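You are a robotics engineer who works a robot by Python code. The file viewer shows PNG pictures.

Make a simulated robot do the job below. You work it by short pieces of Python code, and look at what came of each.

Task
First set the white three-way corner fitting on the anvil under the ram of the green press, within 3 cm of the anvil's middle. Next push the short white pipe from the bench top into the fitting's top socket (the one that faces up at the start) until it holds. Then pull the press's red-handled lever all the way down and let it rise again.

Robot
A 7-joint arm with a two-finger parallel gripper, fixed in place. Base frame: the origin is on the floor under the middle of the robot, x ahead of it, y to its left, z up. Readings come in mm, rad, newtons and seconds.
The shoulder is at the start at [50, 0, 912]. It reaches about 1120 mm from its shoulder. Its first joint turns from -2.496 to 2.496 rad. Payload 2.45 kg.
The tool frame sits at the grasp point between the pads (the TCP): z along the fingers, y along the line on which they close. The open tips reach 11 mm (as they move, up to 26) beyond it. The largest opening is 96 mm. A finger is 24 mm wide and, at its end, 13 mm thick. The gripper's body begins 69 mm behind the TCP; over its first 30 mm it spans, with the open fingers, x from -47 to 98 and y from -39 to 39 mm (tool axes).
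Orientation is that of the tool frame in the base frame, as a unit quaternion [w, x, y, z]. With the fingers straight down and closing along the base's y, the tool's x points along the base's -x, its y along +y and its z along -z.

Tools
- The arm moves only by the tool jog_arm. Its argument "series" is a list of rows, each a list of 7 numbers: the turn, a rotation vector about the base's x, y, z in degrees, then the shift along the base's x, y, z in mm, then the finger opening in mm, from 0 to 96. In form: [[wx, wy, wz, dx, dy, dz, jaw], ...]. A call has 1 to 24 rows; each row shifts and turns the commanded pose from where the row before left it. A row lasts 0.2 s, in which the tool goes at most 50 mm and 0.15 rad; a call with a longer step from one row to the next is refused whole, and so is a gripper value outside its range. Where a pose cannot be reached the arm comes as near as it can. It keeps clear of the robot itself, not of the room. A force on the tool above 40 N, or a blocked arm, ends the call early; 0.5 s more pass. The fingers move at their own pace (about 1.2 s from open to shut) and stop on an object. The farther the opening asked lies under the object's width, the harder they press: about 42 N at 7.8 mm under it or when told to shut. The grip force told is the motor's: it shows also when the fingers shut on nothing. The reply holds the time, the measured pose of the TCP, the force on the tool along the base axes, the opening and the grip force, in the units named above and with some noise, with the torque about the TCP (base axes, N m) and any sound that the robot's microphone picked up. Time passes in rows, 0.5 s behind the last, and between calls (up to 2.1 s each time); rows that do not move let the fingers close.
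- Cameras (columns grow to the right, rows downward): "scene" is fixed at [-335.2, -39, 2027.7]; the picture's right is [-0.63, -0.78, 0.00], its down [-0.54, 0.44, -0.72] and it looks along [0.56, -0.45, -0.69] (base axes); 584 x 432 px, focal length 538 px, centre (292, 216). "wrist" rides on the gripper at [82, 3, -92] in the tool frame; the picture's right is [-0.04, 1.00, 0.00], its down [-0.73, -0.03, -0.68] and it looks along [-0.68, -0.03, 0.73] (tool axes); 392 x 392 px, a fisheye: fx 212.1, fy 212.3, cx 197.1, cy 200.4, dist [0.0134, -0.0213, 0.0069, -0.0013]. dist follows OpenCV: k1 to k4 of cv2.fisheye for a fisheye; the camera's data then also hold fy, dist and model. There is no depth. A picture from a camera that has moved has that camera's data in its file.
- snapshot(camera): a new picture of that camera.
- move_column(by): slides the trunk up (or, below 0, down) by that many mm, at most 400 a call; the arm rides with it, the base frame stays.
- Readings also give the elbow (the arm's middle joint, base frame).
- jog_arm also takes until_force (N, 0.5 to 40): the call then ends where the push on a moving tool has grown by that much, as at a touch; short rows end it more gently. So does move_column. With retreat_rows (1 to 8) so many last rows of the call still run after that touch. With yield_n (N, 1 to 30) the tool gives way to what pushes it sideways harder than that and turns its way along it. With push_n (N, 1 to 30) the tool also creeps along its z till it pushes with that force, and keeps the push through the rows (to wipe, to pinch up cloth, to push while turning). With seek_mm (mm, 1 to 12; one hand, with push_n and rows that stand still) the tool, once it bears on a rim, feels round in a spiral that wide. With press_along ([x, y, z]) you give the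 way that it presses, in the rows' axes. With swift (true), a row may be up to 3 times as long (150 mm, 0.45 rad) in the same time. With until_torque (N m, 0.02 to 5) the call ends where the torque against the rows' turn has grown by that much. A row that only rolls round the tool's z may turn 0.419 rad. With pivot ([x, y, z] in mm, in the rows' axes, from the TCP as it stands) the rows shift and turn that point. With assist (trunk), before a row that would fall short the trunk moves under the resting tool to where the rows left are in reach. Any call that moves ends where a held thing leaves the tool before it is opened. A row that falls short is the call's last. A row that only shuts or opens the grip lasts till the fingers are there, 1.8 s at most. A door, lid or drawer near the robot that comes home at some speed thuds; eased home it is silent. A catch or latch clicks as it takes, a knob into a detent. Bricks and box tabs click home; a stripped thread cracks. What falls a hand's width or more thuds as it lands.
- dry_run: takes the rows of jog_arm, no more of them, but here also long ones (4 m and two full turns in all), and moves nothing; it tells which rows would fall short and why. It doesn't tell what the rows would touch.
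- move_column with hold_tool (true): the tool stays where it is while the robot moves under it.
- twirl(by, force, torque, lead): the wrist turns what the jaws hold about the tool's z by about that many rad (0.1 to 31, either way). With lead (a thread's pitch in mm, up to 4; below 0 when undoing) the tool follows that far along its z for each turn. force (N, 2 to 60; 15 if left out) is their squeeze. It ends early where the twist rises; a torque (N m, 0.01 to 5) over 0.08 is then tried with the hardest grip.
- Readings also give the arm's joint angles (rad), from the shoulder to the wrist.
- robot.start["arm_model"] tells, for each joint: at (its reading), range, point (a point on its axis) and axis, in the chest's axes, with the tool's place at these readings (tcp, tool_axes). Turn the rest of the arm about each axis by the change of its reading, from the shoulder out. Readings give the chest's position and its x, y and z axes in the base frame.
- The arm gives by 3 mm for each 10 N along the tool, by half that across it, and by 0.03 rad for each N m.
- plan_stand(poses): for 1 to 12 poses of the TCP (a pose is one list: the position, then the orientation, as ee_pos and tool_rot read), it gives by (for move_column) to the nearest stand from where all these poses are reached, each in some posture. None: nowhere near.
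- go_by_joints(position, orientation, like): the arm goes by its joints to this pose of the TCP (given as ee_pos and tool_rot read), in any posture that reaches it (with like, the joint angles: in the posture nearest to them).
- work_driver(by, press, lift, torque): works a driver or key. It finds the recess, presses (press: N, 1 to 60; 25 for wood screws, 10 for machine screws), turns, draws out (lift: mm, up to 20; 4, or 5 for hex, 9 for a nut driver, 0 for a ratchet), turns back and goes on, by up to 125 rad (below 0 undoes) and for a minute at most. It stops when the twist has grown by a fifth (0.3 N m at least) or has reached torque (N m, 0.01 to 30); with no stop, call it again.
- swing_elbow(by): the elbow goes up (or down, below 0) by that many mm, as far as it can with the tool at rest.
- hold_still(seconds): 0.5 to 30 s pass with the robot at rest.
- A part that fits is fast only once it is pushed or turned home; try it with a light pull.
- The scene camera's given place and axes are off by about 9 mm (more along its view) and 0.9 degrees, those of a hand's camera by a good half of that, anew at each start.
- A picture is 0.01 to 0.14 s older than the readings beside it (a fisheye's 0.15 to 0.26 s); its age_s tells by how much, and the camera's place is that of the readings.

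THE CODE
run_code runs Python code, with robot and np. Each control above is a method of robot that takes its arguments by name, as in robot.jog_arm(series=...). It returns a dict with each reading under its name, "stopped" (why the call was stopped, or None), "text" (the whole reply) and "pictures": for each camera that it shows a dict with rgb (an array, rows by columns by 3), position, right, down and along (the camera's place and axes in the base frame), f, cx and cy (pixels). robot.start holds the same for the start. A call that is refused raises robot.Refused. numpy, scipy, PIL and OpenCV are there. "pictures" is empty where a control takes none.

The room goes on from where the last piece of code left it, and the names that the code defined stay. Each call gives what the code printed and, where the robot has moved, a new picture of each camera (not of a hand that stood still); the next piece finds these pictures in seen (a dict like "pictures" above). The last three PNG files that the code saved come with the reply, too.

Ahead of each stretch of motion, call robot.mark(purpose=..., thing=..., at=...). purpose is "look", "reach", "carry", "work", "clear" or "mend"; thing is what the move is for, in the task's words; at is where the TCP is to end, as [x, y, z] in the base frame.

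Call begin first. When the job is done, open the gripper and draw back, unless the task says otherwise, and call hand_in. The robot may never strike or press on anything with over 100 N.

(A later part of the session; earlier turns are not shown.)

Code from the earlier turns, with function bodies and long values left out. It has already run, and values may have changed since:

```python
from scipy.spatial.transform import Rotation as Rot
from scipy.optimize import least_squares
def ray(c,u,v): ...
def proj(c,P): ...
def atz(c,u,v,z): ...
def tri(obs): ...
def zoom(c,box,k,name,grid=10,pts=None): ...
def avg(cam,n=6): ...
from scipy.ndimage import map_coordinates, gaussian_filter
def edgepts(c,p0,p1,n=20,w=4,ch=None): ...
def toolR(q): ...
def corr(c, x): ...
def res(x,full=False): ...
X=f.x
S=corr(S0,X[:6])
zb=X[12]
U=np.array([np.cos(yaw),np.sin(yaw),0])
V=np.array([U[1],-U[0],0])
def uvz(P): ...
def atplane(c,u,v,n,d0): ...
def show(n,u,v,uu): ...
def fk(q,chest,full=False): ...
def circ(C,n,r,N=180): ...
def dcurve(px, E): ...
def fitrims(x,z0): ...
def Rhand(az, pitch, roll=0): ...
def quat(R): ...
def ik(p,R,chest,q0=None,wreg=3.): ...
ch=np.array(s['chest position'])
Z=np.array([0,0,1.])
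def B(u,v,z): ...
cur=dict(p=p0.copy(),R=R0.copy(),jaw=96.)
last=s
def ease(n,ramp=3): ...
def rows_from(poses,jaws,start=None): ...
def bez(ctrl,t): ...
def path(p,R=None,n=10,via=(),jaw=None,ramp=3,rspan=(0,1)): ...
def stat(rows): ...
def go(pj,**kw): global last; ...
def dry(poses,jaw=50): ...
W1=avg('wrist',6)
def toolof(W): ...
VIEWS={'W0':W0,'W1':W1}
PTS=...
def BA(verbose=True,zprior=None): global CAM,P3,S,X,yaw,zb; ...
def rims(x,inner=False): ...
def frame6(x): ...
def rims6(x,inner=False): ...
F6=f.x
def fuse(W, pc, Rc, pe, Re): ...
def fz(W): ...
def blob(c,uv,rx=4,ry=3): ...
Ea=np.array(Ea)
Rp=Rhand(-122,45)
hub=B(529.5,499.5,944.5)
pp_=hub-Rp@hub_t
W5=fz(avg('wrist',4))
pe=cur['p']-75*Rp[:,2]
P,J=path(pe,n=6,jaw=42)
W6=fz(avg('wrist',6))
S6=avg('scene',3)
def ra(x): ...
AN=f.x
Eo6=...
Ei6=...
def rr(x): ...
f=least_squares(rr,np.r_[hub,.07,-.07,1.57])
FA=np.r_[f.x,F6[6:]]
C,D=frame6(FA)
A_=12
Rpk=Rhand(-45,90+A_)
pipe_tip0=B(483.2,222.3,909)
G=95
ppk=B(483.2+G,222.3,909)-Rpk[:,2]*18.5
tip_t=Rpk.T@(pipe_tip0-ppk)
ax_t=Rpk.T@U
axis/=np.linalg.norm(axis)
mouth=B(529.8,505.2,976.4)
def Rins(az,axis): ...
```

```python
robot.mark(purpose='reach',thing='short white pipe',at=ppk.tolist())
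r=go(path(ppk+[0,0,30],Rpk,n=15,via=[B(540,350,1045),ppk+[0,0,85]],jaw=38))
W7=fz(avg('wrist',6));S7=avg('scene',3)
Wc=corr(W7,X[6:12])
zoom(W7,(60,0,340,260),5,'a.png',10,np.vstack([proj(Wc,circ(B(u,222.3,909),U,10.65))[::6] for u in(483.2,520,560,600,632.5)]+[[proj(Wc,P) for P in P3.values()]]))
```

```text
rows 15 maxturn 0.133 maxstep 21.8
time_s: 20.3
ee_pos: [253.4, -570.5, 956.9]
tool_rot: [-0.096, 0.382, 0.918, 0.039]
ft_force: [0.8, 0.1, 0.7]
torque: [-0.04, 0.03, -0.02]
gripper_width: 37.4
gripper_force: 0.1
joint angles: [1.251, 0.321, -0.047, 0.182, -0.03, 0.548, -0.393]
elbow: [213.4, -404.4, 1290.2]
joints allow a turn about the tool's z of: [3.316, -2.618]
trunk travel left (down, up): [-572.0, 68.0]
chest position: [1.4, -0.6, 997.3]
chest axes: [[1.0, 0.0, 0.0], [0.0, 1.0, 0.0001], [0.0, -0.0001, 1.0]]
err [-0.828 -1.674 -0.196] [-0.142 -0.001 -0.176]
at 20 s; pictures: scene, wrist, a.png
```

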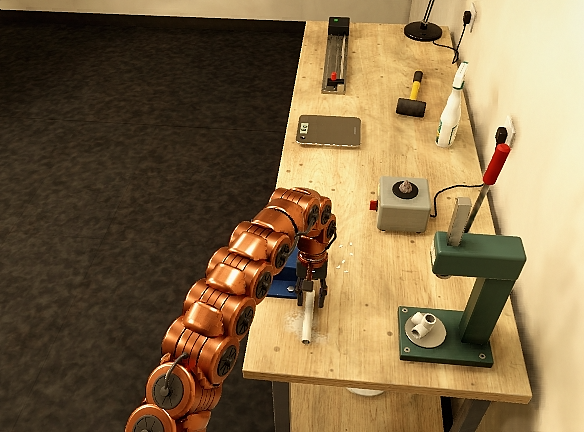

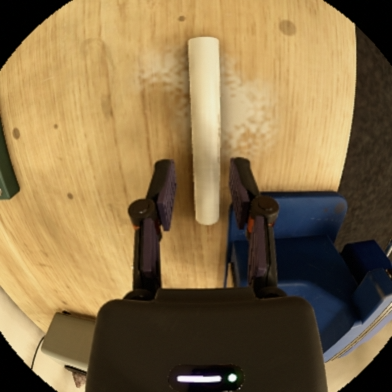

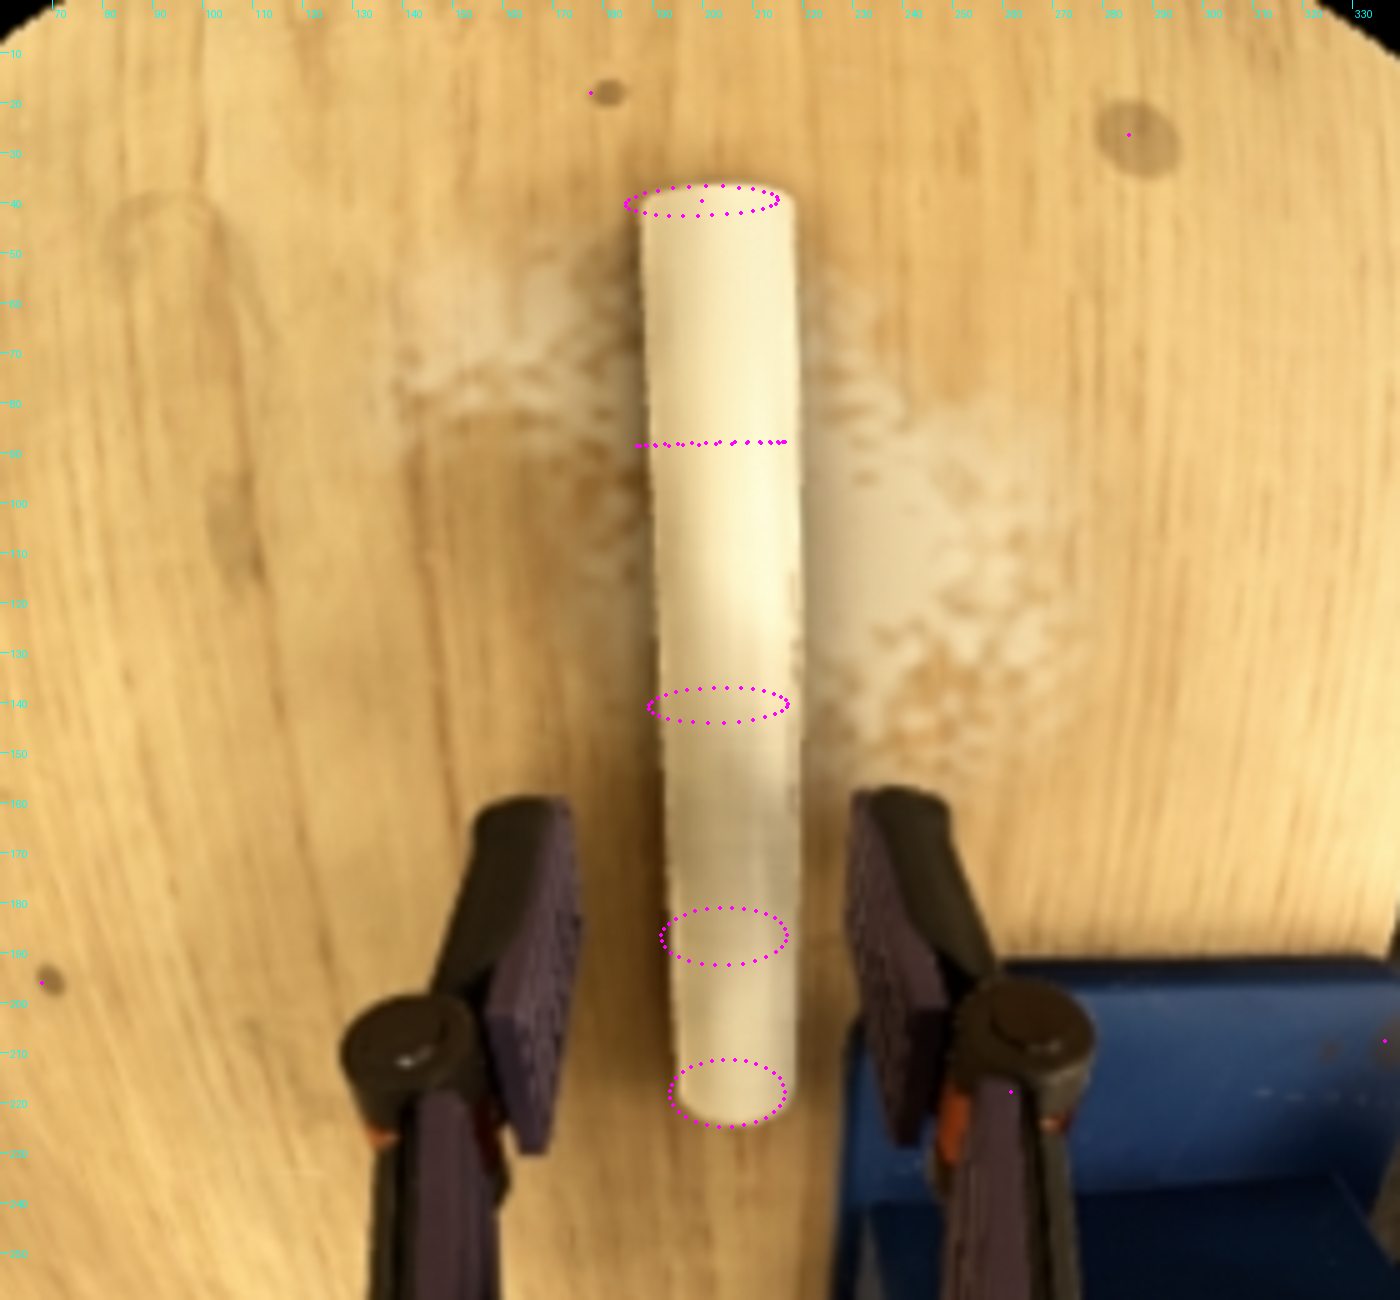

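```python
ppk=ppk-2.2*V
robot.mark(purpose='reach',thing='short white pipe',at=ppk.tolist())
P,J=path(ppk,Rpk,n=5,jaw=34)
P+=[P[-1]]*2;J+=[34,12.5]
r=go((P,J))
W8=fz(avg('wrist',6));Wc=corr(W8,X[6:12])
zoom(W8,(120,0,290,290),5,'a.png',10,np.vstack([proj(Wc,circ(B(u,220.3,909),U,10.65))[::6] for u in(483.2,520,560,600,632.5)]))
zoom(S7,(400,305,450,350),20,'b.png',5,np.vstack([proj(S,r)[::4] for r in rims6(FA)]))
```

```text
rows 7 maxturn 0.000 maxstep 11.2
time_s: 22.7
ee_pos: [256.3, -566.6, 929.1]
tool_rot: [-0.098, 0.38, 0.919, 0.04]
ft_force: [0.3, 1.4, 2.3]
mean force: [0.19, 0.69, 3.16]
torque: [0.03, -0.03, -0.01]
gripper_width: 21.3
gripper_force: 41.9
joint angles: [1.241, 0.326, -0.045, 0.199, -0.03, 0.52, -0.382]
elbow: [215.7, -410.5, 1273.0]
joints allow a turn about the tool's z of: [3.316, -2.618]
trunk travel left (down, up): [-572.0, 68.0]
chest position: [1.3, -0.5, 997.3]
chest axes: [[1.0, 0.0, 0.0001], [0.0, 1.0, 0.0], [-0.0001, 0.0, 1.0]]
err [0.516 0.671 2.004] [0.068 0.146 0.076]
at 23 s; pictures: scene, wrist, a.png, b.png
```

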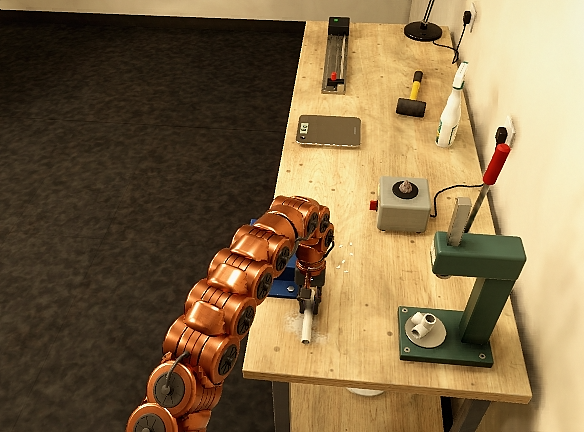

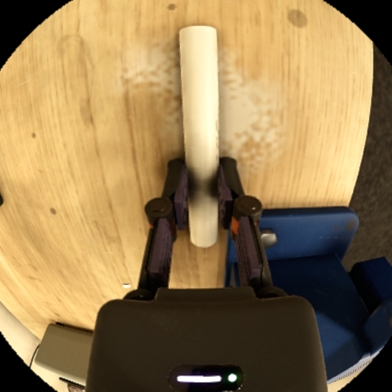

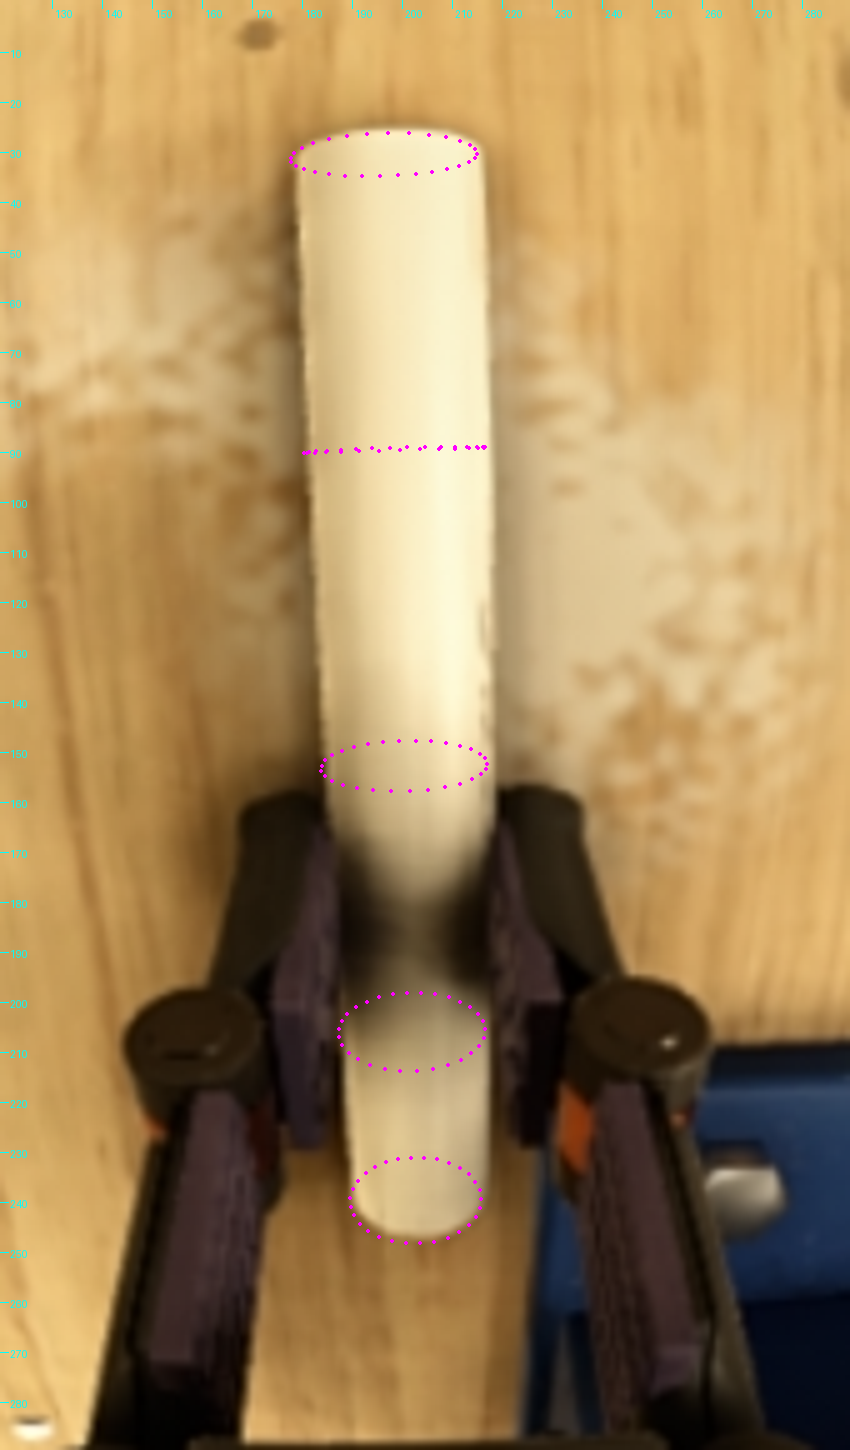

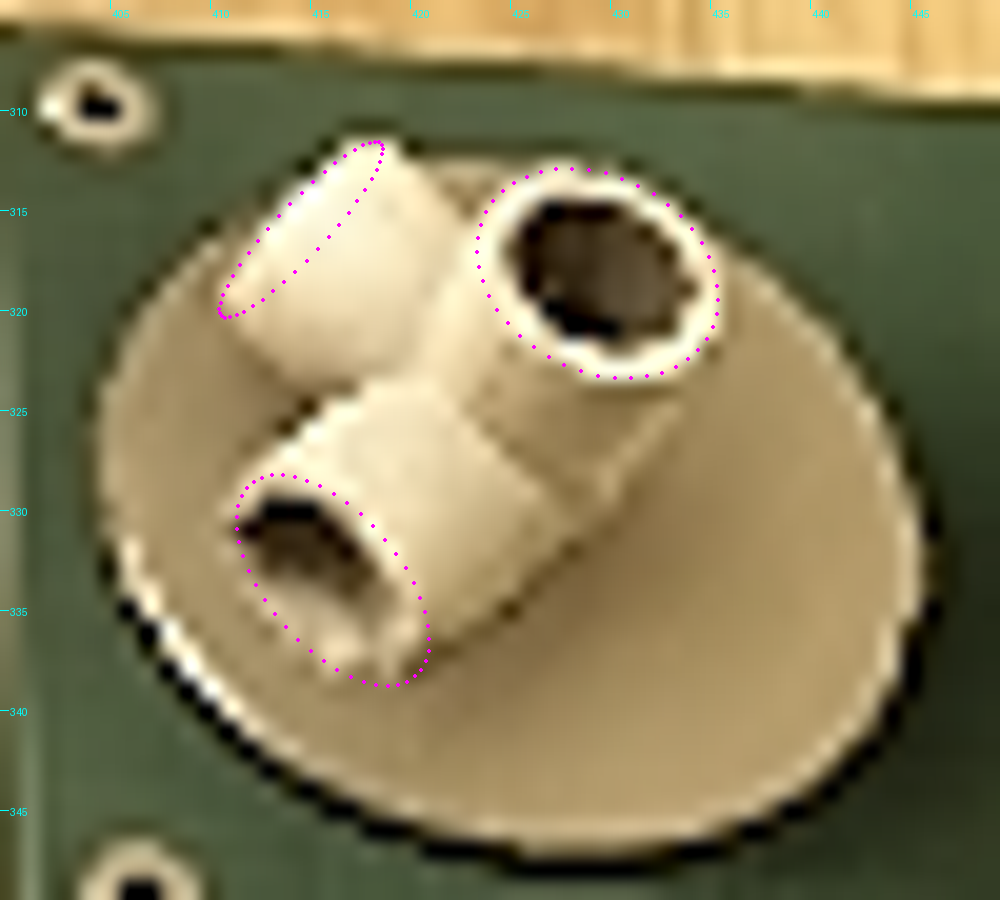

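```python
f=least_squares(lambda x:dcurve(proj(S,circ([AN[0],AN[1],x[0]],Z,x[1])),np.array([(435.3,273.6),(439,276.8),(444.5,278),(449,277),(451,275.3)])),[1145,19]);print('foot',f.x,f.fun)
tip_t=np.array([93.3,0.2,38.9])
Ri=Rins(-55,axis);pi=mouth-Ri@tip_t
pre=pi+B(-5,-45,10)
P,J=path(pre,Ri,n=18,via=[cur['p']+B(0,0,110),pre+B(-10,-110,15)],rspan=(0.06,0.95))
for p,R in P:print(uvz(p).round(),uvz(p+R@tip_t).round(),uvz(p+R@(tip_t+150*ax_t)).round(),uvz(p+R@[100,0,-100]).round())
print(stat(rows_from(P,J)));print(robot.dry_run(series=rows_from(P,J))['text'])
```

```text
foot [1148.014   19.372] [-0.319  0.096  0.09   0.11   0.023]
[582. 220. 932.] [483. 220. 913.] [633. 220. 913.] [ 505.  220. 1050.]
[581. 221. 943.] [482. 221. 925.] [632. 221. 925.] [ 504.  221. 1062.]
[579. 225. 962.] [482. 224. 936.] [631. 225. 948.] [ 493.  224. 1074.]
[574. 233. 983.] [481. 230. 945.] [628. 234. 974.] [ 476.  230. 1084.]
[ 568.  244. 1001.] [480. 240. 953.] [622. 246. 999.] [ 459.  239. 1091.]
[ 561.  257. 1018.] [479. 252. 960.] [ 615.  260. 1022.] [ 442.  250. 1094.]
[ 554.  272. 1032.] [479. 266. 965.] [ 607.  276. 1042.] [ 427.  263. 1094.]
[ 546.  289. 1045.] [479. 282. 969.] [ 597.  294. 1061.] [ 413.  277. 1092.]
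[ 538.  307. 1056.] [481. 300. 973.] [ 587.  312. 1078.] [ 401.  293. 1087.]
[ 531.  326. 1065.] [483. 318. 976.] [ 577.  332. 1093.] [ 391.  309. 1080.]
[ 524.  346. 1073.] [487. 337. 979.] [ 566.  352. 1105.] [ 384.  327. 1072.]
[ 518.  366. 1079.] [492. 358. 982.] [ 556.  374. 1116.] [ 379.  345. 1062.]
[ 512.  388. 1084.] [498. 379. 984.] [ 546.  395. 1125.] [ 377.  364. 1050.]
[ 508.  409. 1086.] [506. 401. 986.] [ 537.  417. 1132.] [ 378.  384. 1038.]
[ 506.  432. 1088.] [515. 424. 987.] [ 529.  440. 1136.] [ 382.  405. 1024.]
[ 505.  451. 1087.] [524. 444. 988.] [ 523.  459. 1137.] [ 389.  423. 1012.]
[ 506.  463. 1086.] [524. 456. 987.] [ 524.  471. 1136.] [ 389.  435. 1011.]
[ 506.  467. 1085.] [525. 460. 986.] [ 524.  476. 1136.] [ 389.  439. 1010.]
rows 18 maxturn 0.117 maxstep 22.4
every row is in reach
at 23 s; pictures: scene, wrist
```

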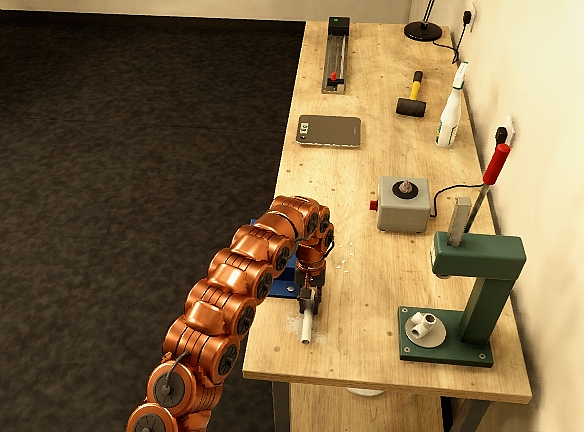

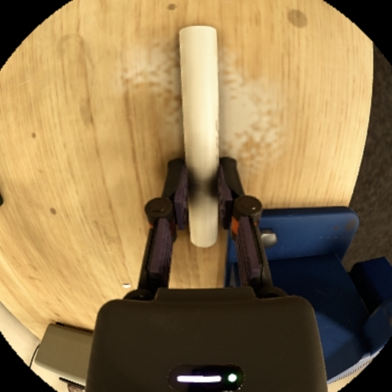

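```python
robot.mark(purpose='carry',thing='short white pipe',at=pi.tolist())
r=go((P,J))
W9=fz(avg('wrist',8));S9=avg('scene',4);Wc=corr(W9,X[6:12])
pt,Rt=toolof(W9)
def pipe_pts(c,pt,Rt,ss=(0,40,80,120,149.5)): return np.vstack([proj(c,circ(pt+Rt@(tip_t+s_*ax_t),Rt@ax_t,10.65))[::6] for s_ in ss])
zoom(W9,(40,0,340,330),4,'a.png',10,np.vstack([pipe_pts(Wc,pt,Rt)]+[proj(Wc,r)[::6] for r in rims6(FA)]+[proj(Wc,circ([AN[0],AN[1],1148],Z,19.4))[::6]]))
```

```text
rows 18 maxturn 0.117 maxstep 22.4
time_s: 27.1
ee_pos: [27.4, -690.8, 1086.1]
tool_rot: [0.569, 0.39, 0.677, -0.256]
ft_force: [0.6, -0.7, -0.9]
torque: [0.05, 0.02, 0.01]
gripper_width: 21.3
gripper_force: 42.1
joint angles: [1.431, 0.171, 0.599, 0.38, 0.785, 0.19, -2.053]
elbow: [-151.5, -287.3, 1243.9]
joints allow a turn about the tool's z of: [5.236, -1.047]
trunk travel left (down, up): [-572.0, 68.0]
chest position: [-0.1, -0.8, 1001.4]
chest axes: [[1.0, 0.0002, 0.0], [-0.0002, 1.0, 0.0002], [0.0, -0.0002, 1.0]]
err [ 0.28  -2.642  0.651] [-0.042  0.245 -0.391]
at 27 s; pictures: scene, wrist, a.png
```

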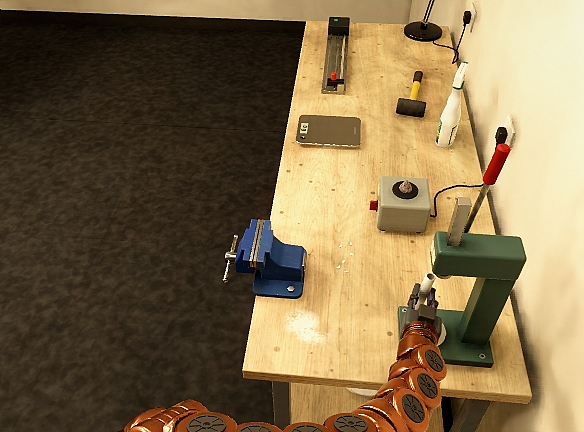

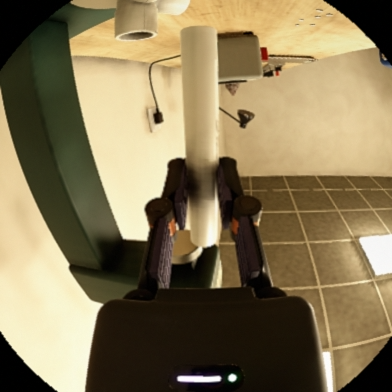

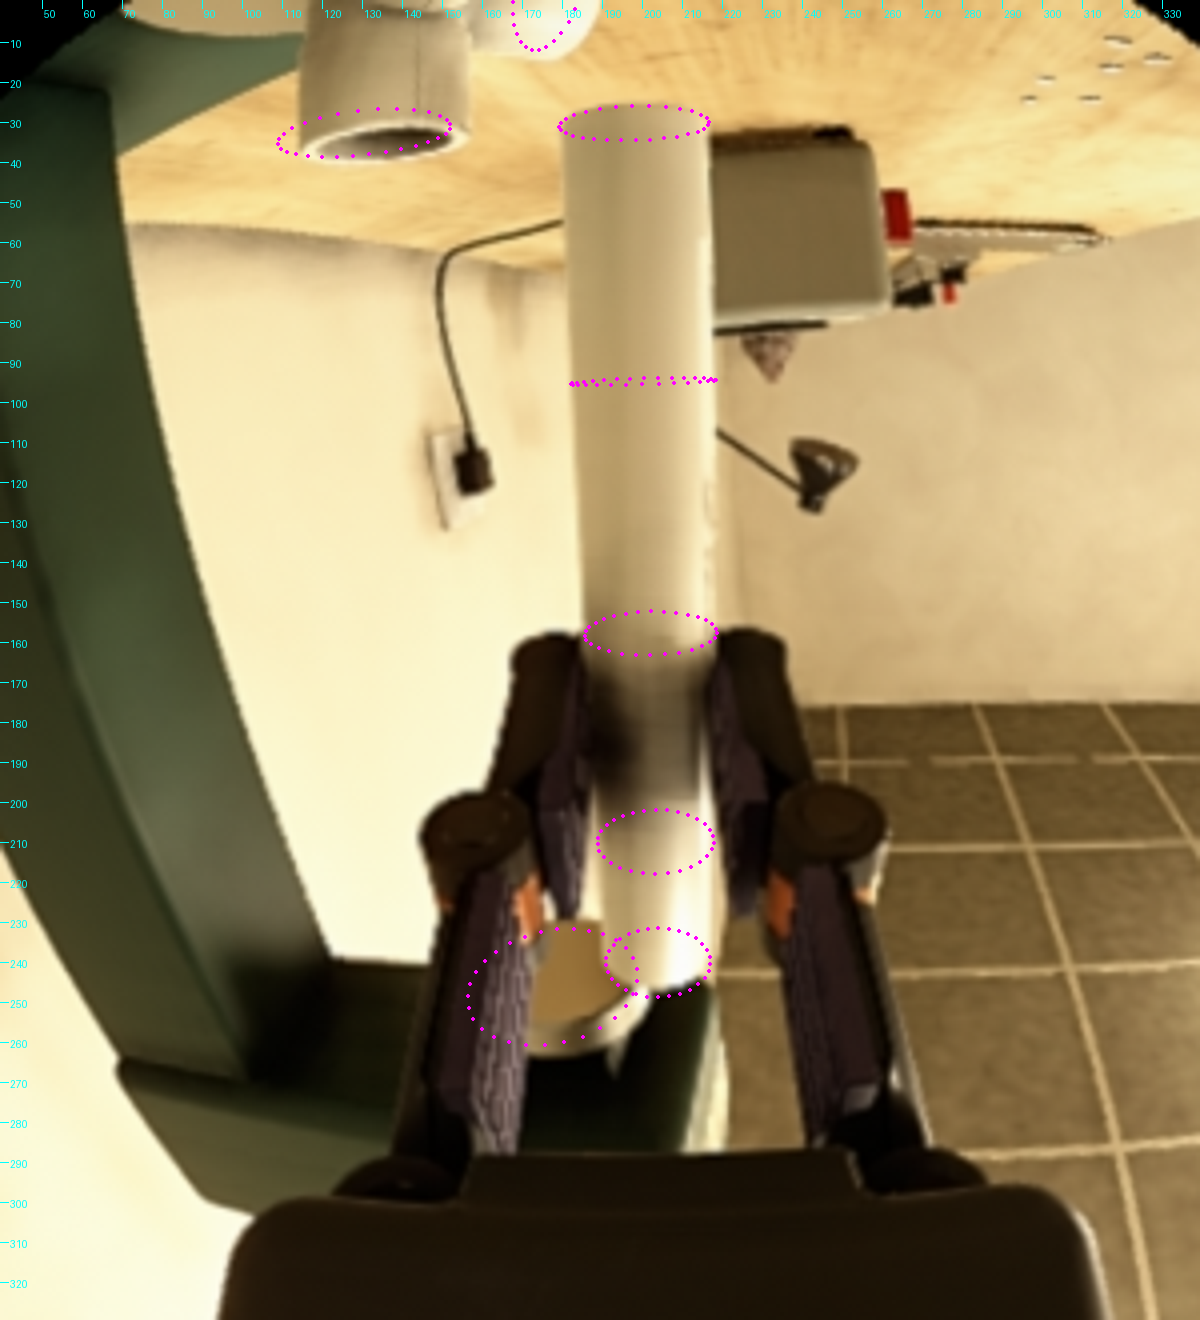

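```python
zoom(W9,(105,0,225,55),12,'a.png',5)
zoom(W9,(160,215,230,275),16,'b.png',5)
zoom(S9,(400,255,460,335),14,'c.png',5,np.vstack([pipe_pts(S,pt,Rt,(149.5,)),proj(S,circ([AN[0],AN[1],1148],Z,19.4))[::6]]))
print(uvz(pt),uvz(cur['p']),uvz(toolof(seen['wrist'])[0]))
```

```text
[ 507.286  468.275 1086.344] [ 505.903  467.29  1085.449] [ 507.984  468.575 1087.484]
at 27 s; pictures: a.png, b.png, c.png
```

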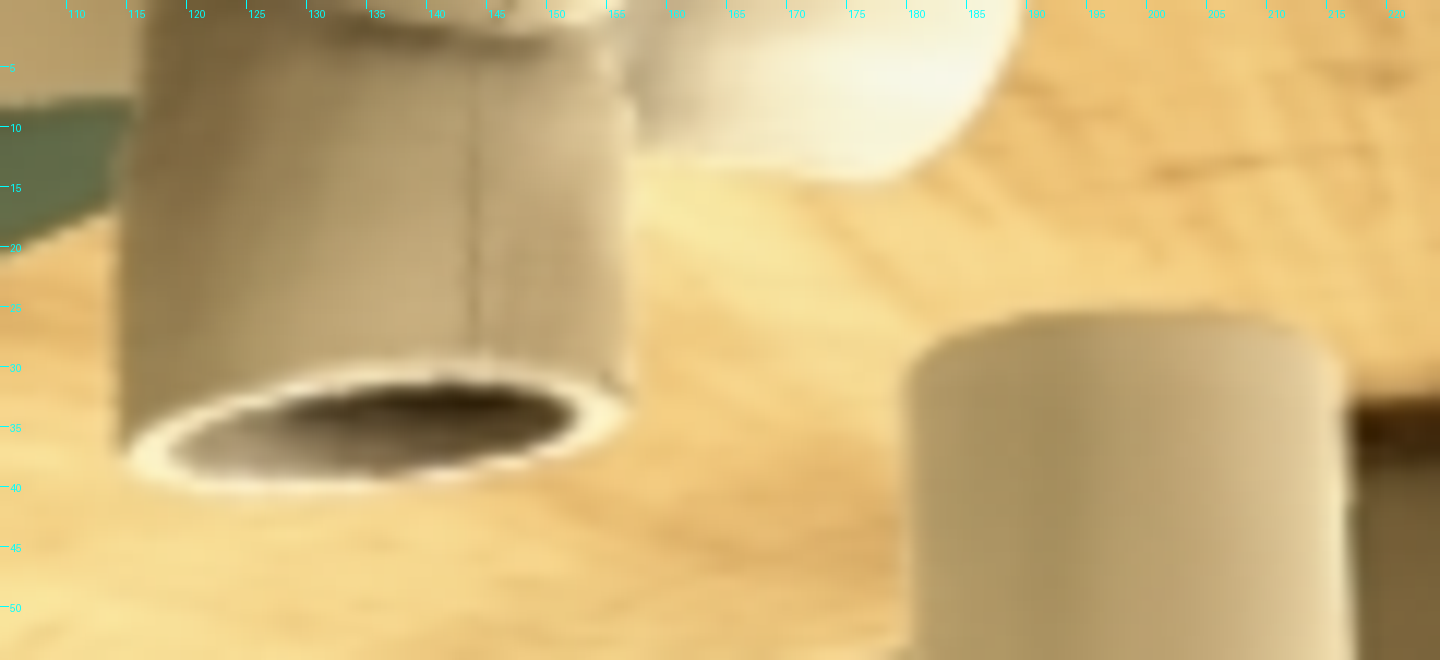

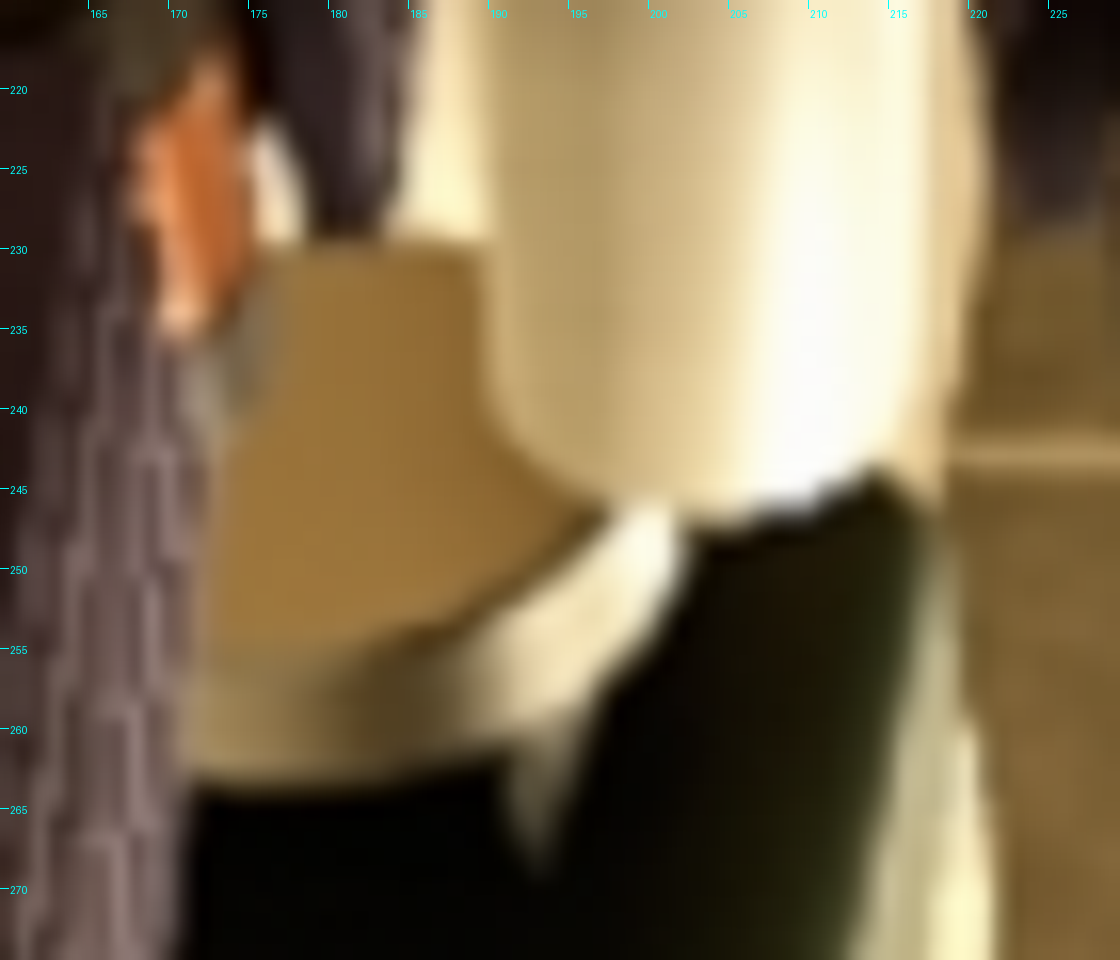

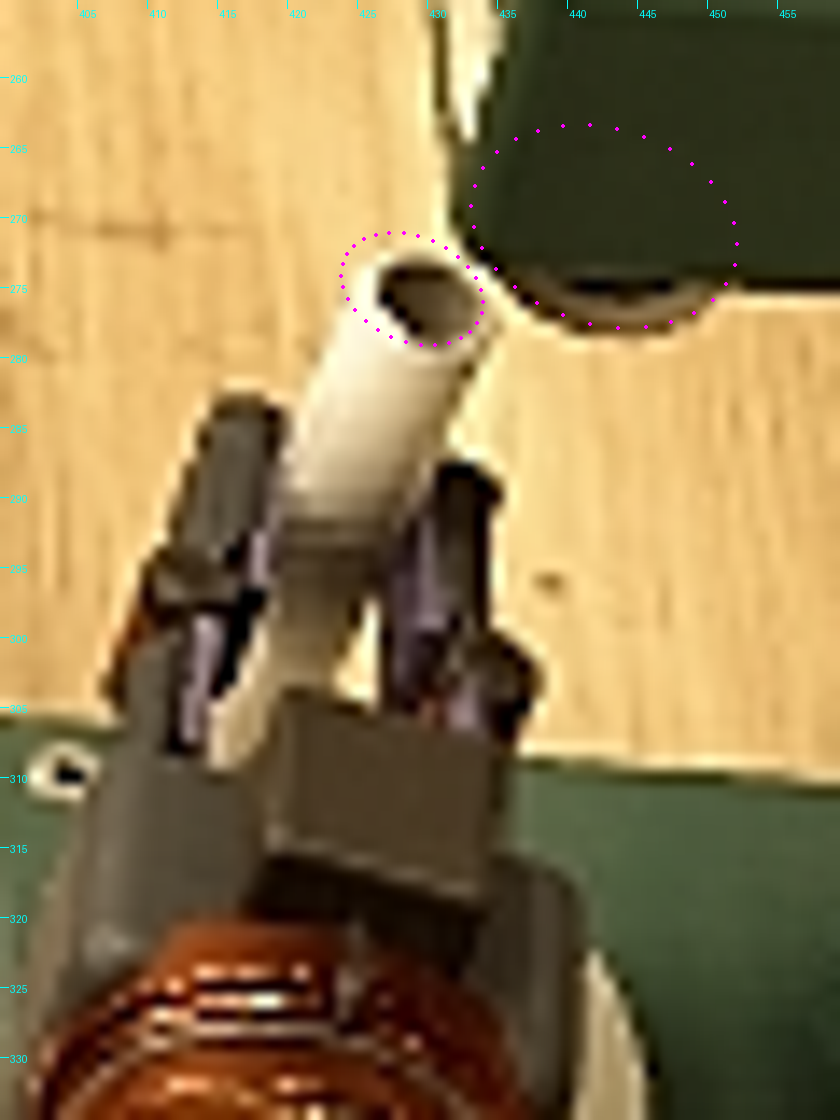

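```python
def snap_edges(c,px,nrm,w=2.5):
    out=[];ss=np.arange(-w-1,w+1.01,.1)
    for p,n in zip(px,nrm):
        t=np.array([-n[1],n[0]])
        d=0
        for chn in range(3):
            prof=np.mean([map_coordinates(c['rgb'][:,:,chn],[(p+k*t)[1]+ss*n[1],(p+k*t)[0]+ss*n[0]],order=1,mode='nearest') for k in(-.7,0,.7)],0)
            d=d+np.gradient(gaussian_filter(prof,5))**2
        d[:10]=0;d[-10:]=0;out.append(p+ss[np.argmax(d)]*n)
    return np.array(out)
def sil_res(c,E,P,a,R):
    # distance of the rays from the cylinder's axis minus R (mm)
    o=[]
    for e in E:
        n=np.cross(ray(c,*e),a);o.append(abs((P-c['position'])@n)/np.linalg.norm(n)-R)
    return np.array(o)
def vedge(c,p0,p1,n):
    px=np.linspace(p0,p1,n);return snap_edges(c,px,[np.array([1.,0])]*n)
def fit_pipe(W):
    c=corr(W,X[6:12]);pt,Rt=toolof(W)
    E=np.vstack([vedge(W,(180,34),(185,152),20),vedge(W,(216.5,34),(218.5,152),20),vedge(W,(188,208),(190,228),3),vedge(W,(218,208),(217.3,230),3)])
    Et=snap_edges(W,np.array([(188,26.5),(194,25.5),(200,25.3),(206,25.7),(211,26.5)]),[np.array([0,1.])]*5,2)
    Eu=snap_edges(W,np.array([(195,245),(205,247.3),(210,246)]),[np.array([0,1.])]*3,2)
    def un(x):
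        a=np.array([-1,x[3],x[4]]);return x[:3],a/np.linalg.norm(a)
    def r(x):
        t,a=un(x);P=pt+Rt@t;A=Rt@a
        return np.r_[1.7*sil_res(c,E,P,A,10.65),dcurve(proj(c,circ(P,A,10.65)),Et),dcurve(proj(c,circ(P+149.5*A,A,10.65)),Eu)]
    f=least_squares(r,[*tip_t,0,-.2126],loss='soft_l1',f_scale=.3);print('pipe',un(f.x),f.fun.round(1));return un(f.x)
tp,ap=fit_pipe(W9)
c=corr(W9,X[6:12])
Es=np.vstack([vedge(W9,(114.3,18),(114.2,35),6),vedge(W9,(157.4,15),(157,30),6)])
Eo9=np.array([(114.6,37.7),(157,33.3),(125,40.5),(135,40.4),(145,38.8),(125,32),(135,29.7),(145,29.4)])
Ei9=np.array([(118.2,37.2),(152.7,33.8),(135,39.3),(135,31.6),(145,31.4),(145,37.8)])
def rs(x,Rr=13.9):
    a=B(x[3],x[4],1);a/=np.linalg.norm(a);P=B(*x[:3])
    return np.r_[1.6*sil_res(c,Es,P,a,Rr),dcurve(proj(c,circ(P,a,Rr-.2)),Eo9),dcurve(proj(c,circ(P,a,x[5])),Ei9)]
f=least_squares(rs,[530,502,977,0,.1,11]);print('socket',f.x,f.fun.round(1));M9=f.x
print('tip',uvz(pt+Rt@tp),uvz(pt+Rt@tip_t),'top',uvz(pt+Rt@(tp+149.5*ap)),'axis',uvz(Rt@ap))
Ef9=np.array([(177,229.5),(186,229.3),(177,255.7),(186,254),(193,250.6),(198,246.5)])
for rad in(17,18,19,20):
    f=least_squares(lambda x:np.r_[dcurve(proj(c,circ(B(*x[:3]),Z,rad)),Ef9),(x[0]-M9[0]-.7)/2,(x[1]-M9[1]+2.3)/2],[530,500,1143]);print('foot',rad,f.x,f.fun.round(1))
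```

```text
pipe (array([93.815,  0.248, 42.511]), array([-0.973, -0.002, -0.229])) [-0.  -0.2 -0.4  0.1  0.2 -0.7 -0.2  0.2  0.2 -0.1  0.1 -0.  -0.   0.3  0.1  0.   0.3  0.1  0.   0.3  0.1  0.1 -0.1  0.2  0.2  0.1 -0.1 -0.1 -0.4
 -0.2  0.2  0.2  0.2  0.1  0.3 -3.  -0.1 -0.8 -0.1  0.1  2.5  3.5 -0.3  1.1  3.4  3.5 -0.2 -0.1 -0.2  0.3  0.   0.1 -0.   0.2]
socket [533.448 503.721 978.06   -0.022   0.104  11.292] [-0.3 -0.1  0.1 -0.1 -0.   0.2  0.1 -0.1 -0.2  0.1 -0.1 -0.6  0.1  0.8 -0.1  0.2  0.  -0.1  0.4  0.4  0.2  0.1 -0.2 -0.5 -0.4 -0.1]
tip [529.37  462.065 985.934] [525.987 461.629 987.227] top [ 525.611  476.41  1134.696] axis [-0.025  0.096  0.995]
foot 17 [ 533.455  499.714 1145.927] [-1.3 -0.5 -0.8 -0.4 -0.2 -0.5 -0.3 -0.9]
foot 18 [ 534.105  500.74  1146.453] [-0.5  0.2 -0.2  0.   0.  -0.4 -0.  -0.3]
foot 19 [ 534.669  501.889 1146.969] [ 0.3  0.7  0.5  0.4  0.2 -0.3  0.3  0.2]
foot 20 [ 535.14   503.125 1147.456] [ 1.   1.2  1.2  0.8  0.4 -0.3  0.5  0.9]
at 27 s; pictures: none, as the robot has not moved
```

```python
tgt=cur['p']+B(3.9,40.5,-7.7)+3*axis
robot.mark(purpose='carry',thing='short white pipe',at=tgt.tolist())
r=go(path(tgt,n=6,via=[cur['p']+B(3.5,38,0)]))
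W10=fz(avg('wrist',8));S10=avg('scene',4)
pt,Rt=toolof(W10);print(uvz(pt),uvz(cur['p']))
zoom(W10,(150,0,260,55),13,'a.png',5)
```

```text
rows 6 maxturn 0.000 maxstep 11.3
time_s: 28.7
ee_pos: [1.3, -719.2, 1081.4]
tool_rot: [0.57, 0.39, 0.678, -0.253]
ft_force: [-0.1, -0.1, 0.1]
torque: [0.05, -0.03, -0.02]
gripper_width: 21.3
gripper_force: 41.8
joint angles: [1.449, 0.218, 0.524, 0.337, 0.911, 0.246, -2.014]
elbow: [-144.8, -316.5, 1246.5]
joints allow a turn about the tool's z of: [5.236, -1.047]
trunk travel left (down, up): [-572.0, 68.0]
chest position: [0.2, 0.2, 999.8]
chest axes: [[1.0, 0.0002, 0.0001], [-0.0002, 1.0, 0.0001], [-0.0001, -0.0001, 1.0]]
err [0.295 0.553 0.666] [ 0.175  0.099 -0.121]
[ 510.012  508.029 1081.091] [ 509.788  508.096 1080.734]
at 29 s; pictures: scene, wrist, a.png
```

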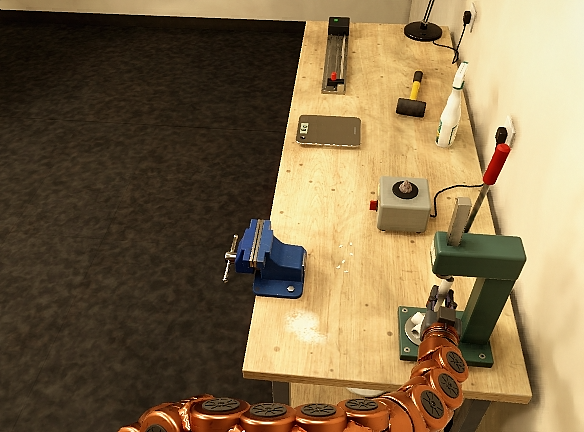

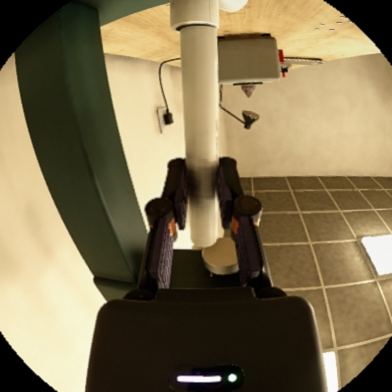

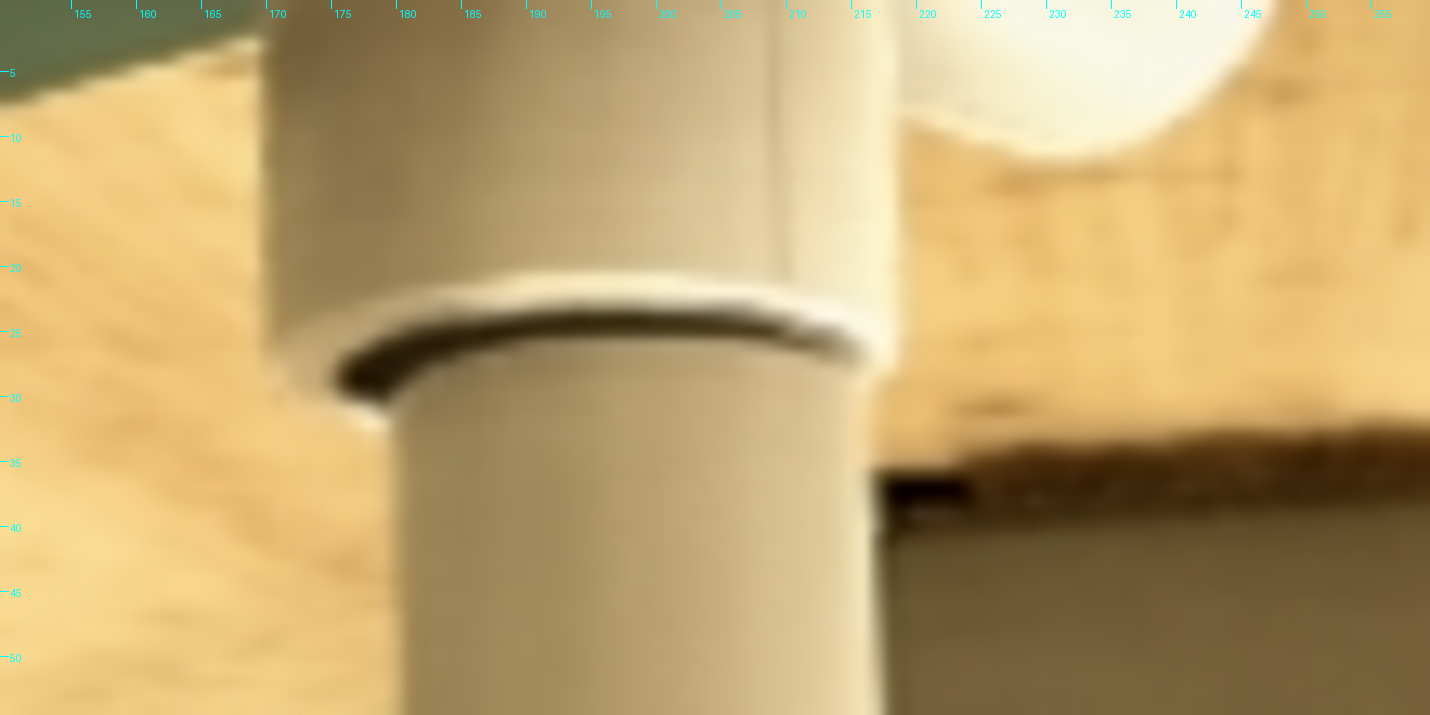

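```python
def half(c,row0,row1,x,wd=3,chn=None):
    o=[]
    for chn in range(3):
        p=c['rgb'][row0:row1+1,:,chn].mean(0);ss=np.arange(x-wd,x+wd+.01,.05);pr=np.interp(ss,np.arange(len(p)),p)
        d=np.gradient(gaussian_filter(pr,10,mode='nearest'));i=np.argmax(abs(d));o.append((round(float(ss[i]),2),round(float(d[i]*20))))
    return o
print('sock L',half(W10,18,24,170),'R',half(W10,18,24,219))
print('pipe L',half(W10,34,38,180),'R',half(W10,31,34,216.7),half(W10,38,42,216.7))
print('W9 pipe L',half(W9,32,36,180),'R',half(W9,30,31,216.7))
print('W8 pipe L',half(W8,32,36,180),'R',half(W8,32,36,216.7))
zoom(S10,(415,260,465,320),18,'c.png',5,np.vstack([pipe_pts(S,pt,Rt,(149.5,))]+[[proj(S,pt+Rt@[x,y,25.5]) for x in(-12,) for y in(-23.6,-10.6,10.6,23.6)]]))
print(uvz(pt+Rt@tip_t))
```

```text
sock L [(169.7, -36), (169.7, -31), (169.7, -24)] R [(218.55, -7), (218.6, -18), (218.6, -30)]
pipe L [(179.8, -30), (179.8, -25), (179.85, -18)] R [(216.75, -9), (216.7, -15), (216.65, -22)] [(216.75, -84), (216.8, -84), (216.8, -77)]
W9 pipe L [(180.05, -23), (180.0, -22), (180.1, -16)] R [(216.65, -13), (216.65, -19), (216.6, -24)]
W8 pipe L [(178.9, 38), (178.95, 41), (178.95, 38)] R [(216.2, -33), (216.25, -41), (216.25, -46)]
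[528.639 501.083 981.981]
at 29 s; pictures: c.png
```

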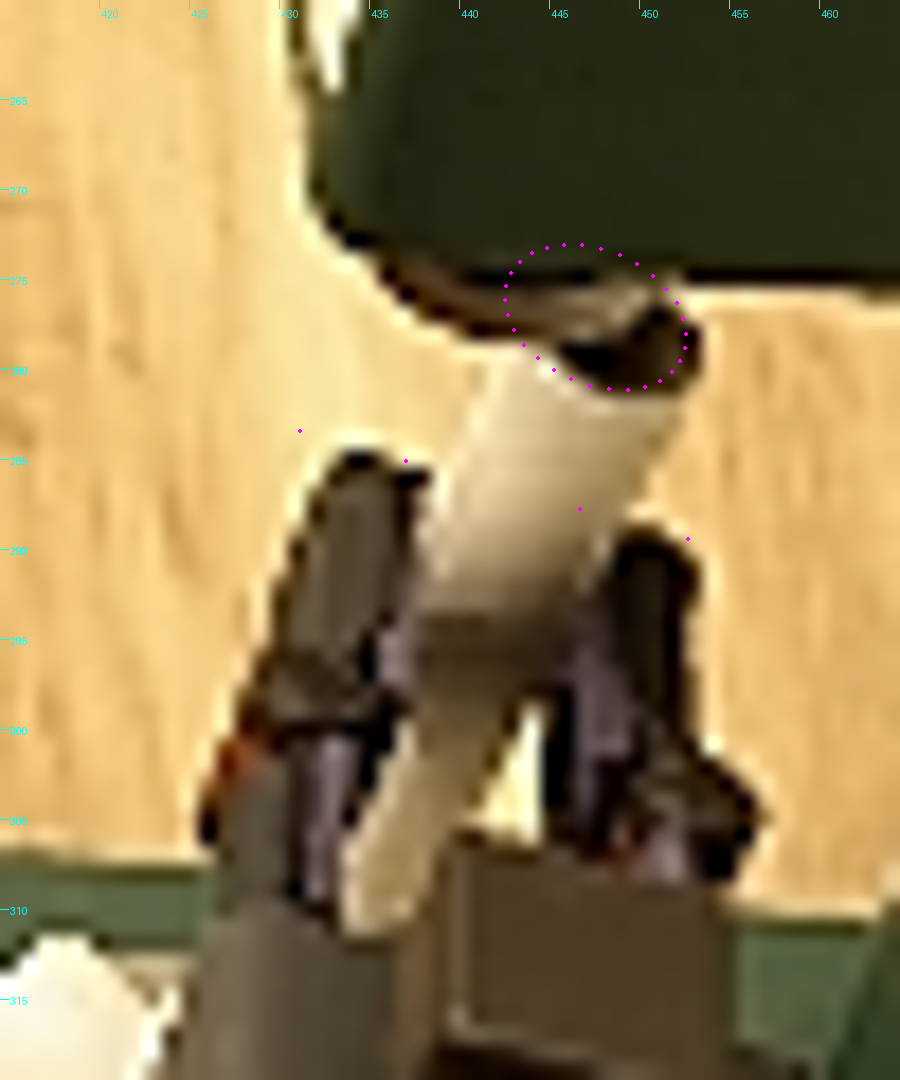

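```python
p_al=cur['p']-2.0*cur['R'][:,1]
robot.mark(purpose='work',thing="short white pipe into the fitting's top socket",at=(p_al-20*axis).tolist())
P=[(p_al-d*axis,cur['R']) for d in [0.3,1.2,2.4,3.8,5.3,6.8,8.3,9.8,11.3,12.8,14.3,15.8,17.3,18.8]]
r=go((P,[12.5]*len(P)),until_force=5)
W11=fz(avg('wrist',6));print('depth',(p_al-toolof(W11)[0])@axis)
zoom(W11,(130,0,280,80),9,'a.png',5)
```

```text
rows 14 maxturn 0.000 maxstep 2.0
time_s: 30.3
ee_pos: [-0.4, -721.5, 1078.3]
tool_rot: [0.57, 0.39, 0.677, -0.254]
ft_force: [-0.3, -0.6, 1.8]
torque: [-0.06, 0.0, -0.04]
gripper_width: 21.3
gripper_force: 41.8
joint angles: [1.445, 0.22, 0.529, 0.333, 0.908, 0.25, -2.014]
elbow: [-145.6, -317.8, 1245.5]
joints allow a turn about the tool's z of: [5.236, -1.047]
trunk travel left (down, up): [-575.0, 65.0]
chest position: [0.2, 0.2, 999.8]
chest axes: [[1.0, 0.0, 0.0001], [0.0, 1.0, 0.0001], [-0.0001, -0.0001, 1.0]]
stopped in row 5: the force on the tool changed by as much as was asked; the commanded pose now lies on the row's line, as far along as the tool got
err [-1.198 -1.897 16.47 ] [ 0.068  0.078 -0.231]
depth 1.509020591644831
at 30 s; pictures: scene, wrist, a.png
```

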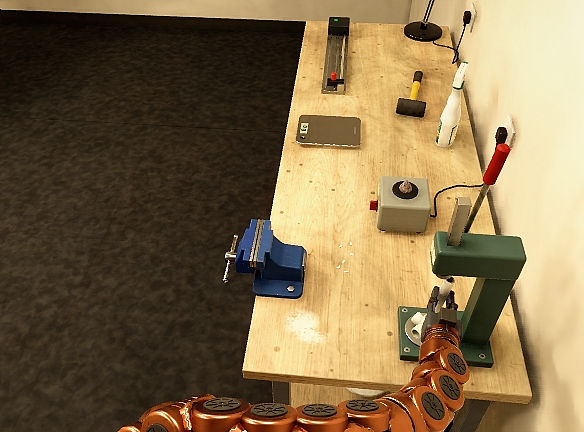

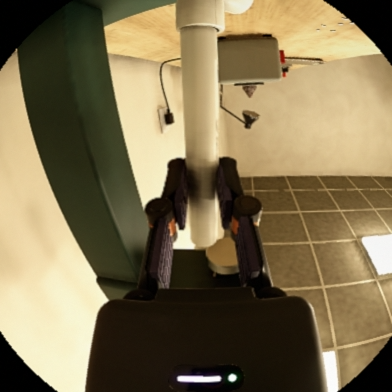

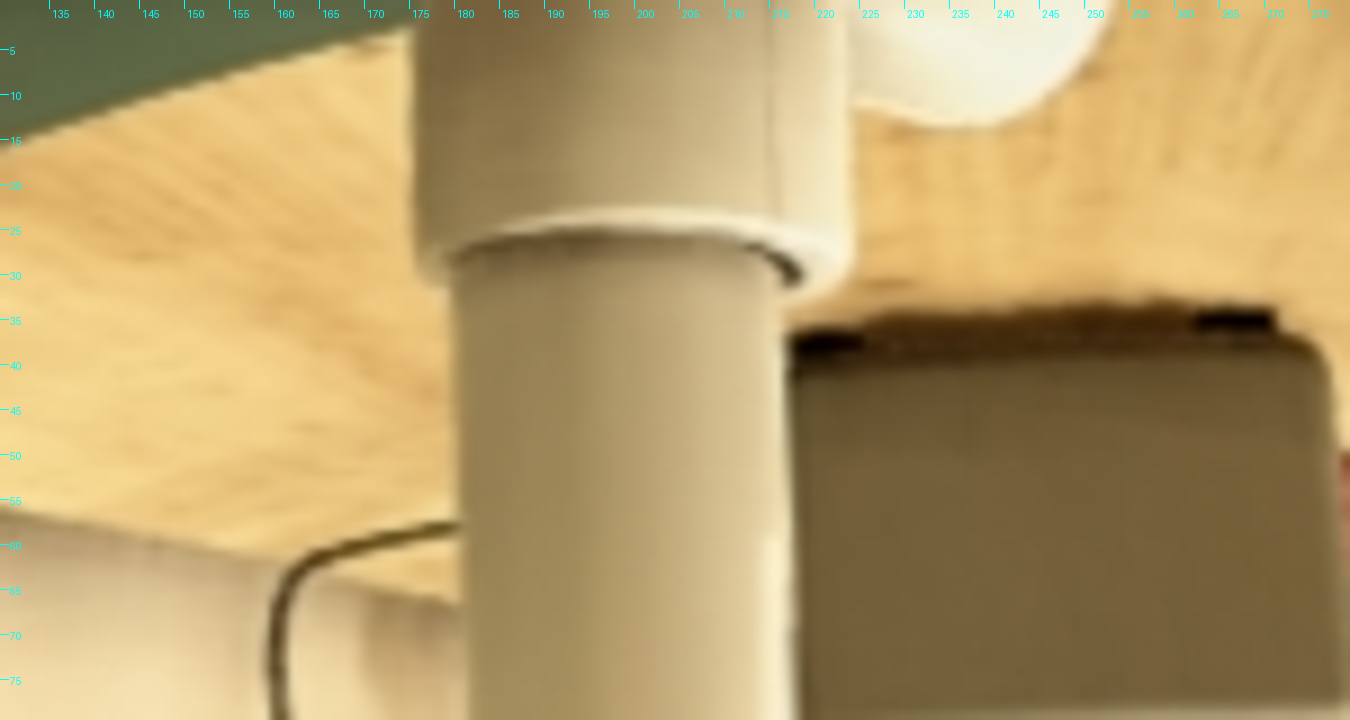

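```python
def offs(W,r0=14,r1=20):
    def e(r0,r1,lo,hi,chn):
        p=W['rgb'][r0:r1+1,:,chn].mean(0);ss=np.arange(lo,hi,.05);pr=np.interp(ss,np.arange(len(p)),p)
        d=np.gradient(gaussian_filter(pr,10,mode='nearest'));return ss[np.argmin(d)]
    sl,sr=e(r0,r1,165,181,1),e(r0,r1,217.5,232,2);pl,pr=e(40,46,176,184,1),e(40,46,213,221,1)
    o=(sl+sr)/2-((pl+pr)/2-0.03*(43-(r0+r1)/2));print('socket',sl,sr,sr-sl,'pipe',pl,pr,pr-pl,'offset mm (tool y)',o/1.77);return o/1.77
o=offs(W11,18,24)
cur.update(p=p_al-1.7*axis,R=Ri)
tgt=cur['p']+1.0*axis+0.9*o*Ri[:,1]
r=go(([(tgt,Ri)],[12.5]))
W12=fz(avg('wrist',6));o=offs(W12,18,24)
zoom(W12,(150,0,260,55),13,'a.png',5)
```

```text
socket 175.40000000000236 224.20000000000152 48.79999999999916 pipe 179.85000000000088 216.75000000000085 36.89999999999998 offset mm (tool y) 1.2203389830514557
rows 1 maxturn 0.000 maxstep 1.5
time_s: 30.8
ee_pos: [1.3, -720.8, 1078.6]
tool_rot: [0.57, 0.389, 0.678, -0.253]
ft_force: [0.4, -0.8, -0.2]
torque: [-0.02, 0.01, 0.01]
gripper_width: 21.3
gripper_force: 41.7
joint angles: [1.445, 0.218, 0.527, 0.335, 0.908, 0.248, -2.012]
elbow: [-142.1, -317.8, 1249.1]
joints allow a turn about the tool's z of: [5.236, -1.047]
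trunk travel left (down, up): [-575.0, 65.0]
chest position: [0.3, 0.2, 999.8]
chest axes: [[1.0, 0.0, 0.0001], [0.0, 1.0, 0.0001], [-0.0001, -0.0001, 1.0]]
err [ 0.978 -0.581 -1.346] [ 0.11   0.128 -0.043]
socket 175.40000000000236 224.1500000000015 48.74999999999915 pipe 179.85000000000088 216.75000000000085 36.89999999999998 offset mm (tool y) 1.2062146892661418
at 31 s; pictures: scene, wrist, a.png
```

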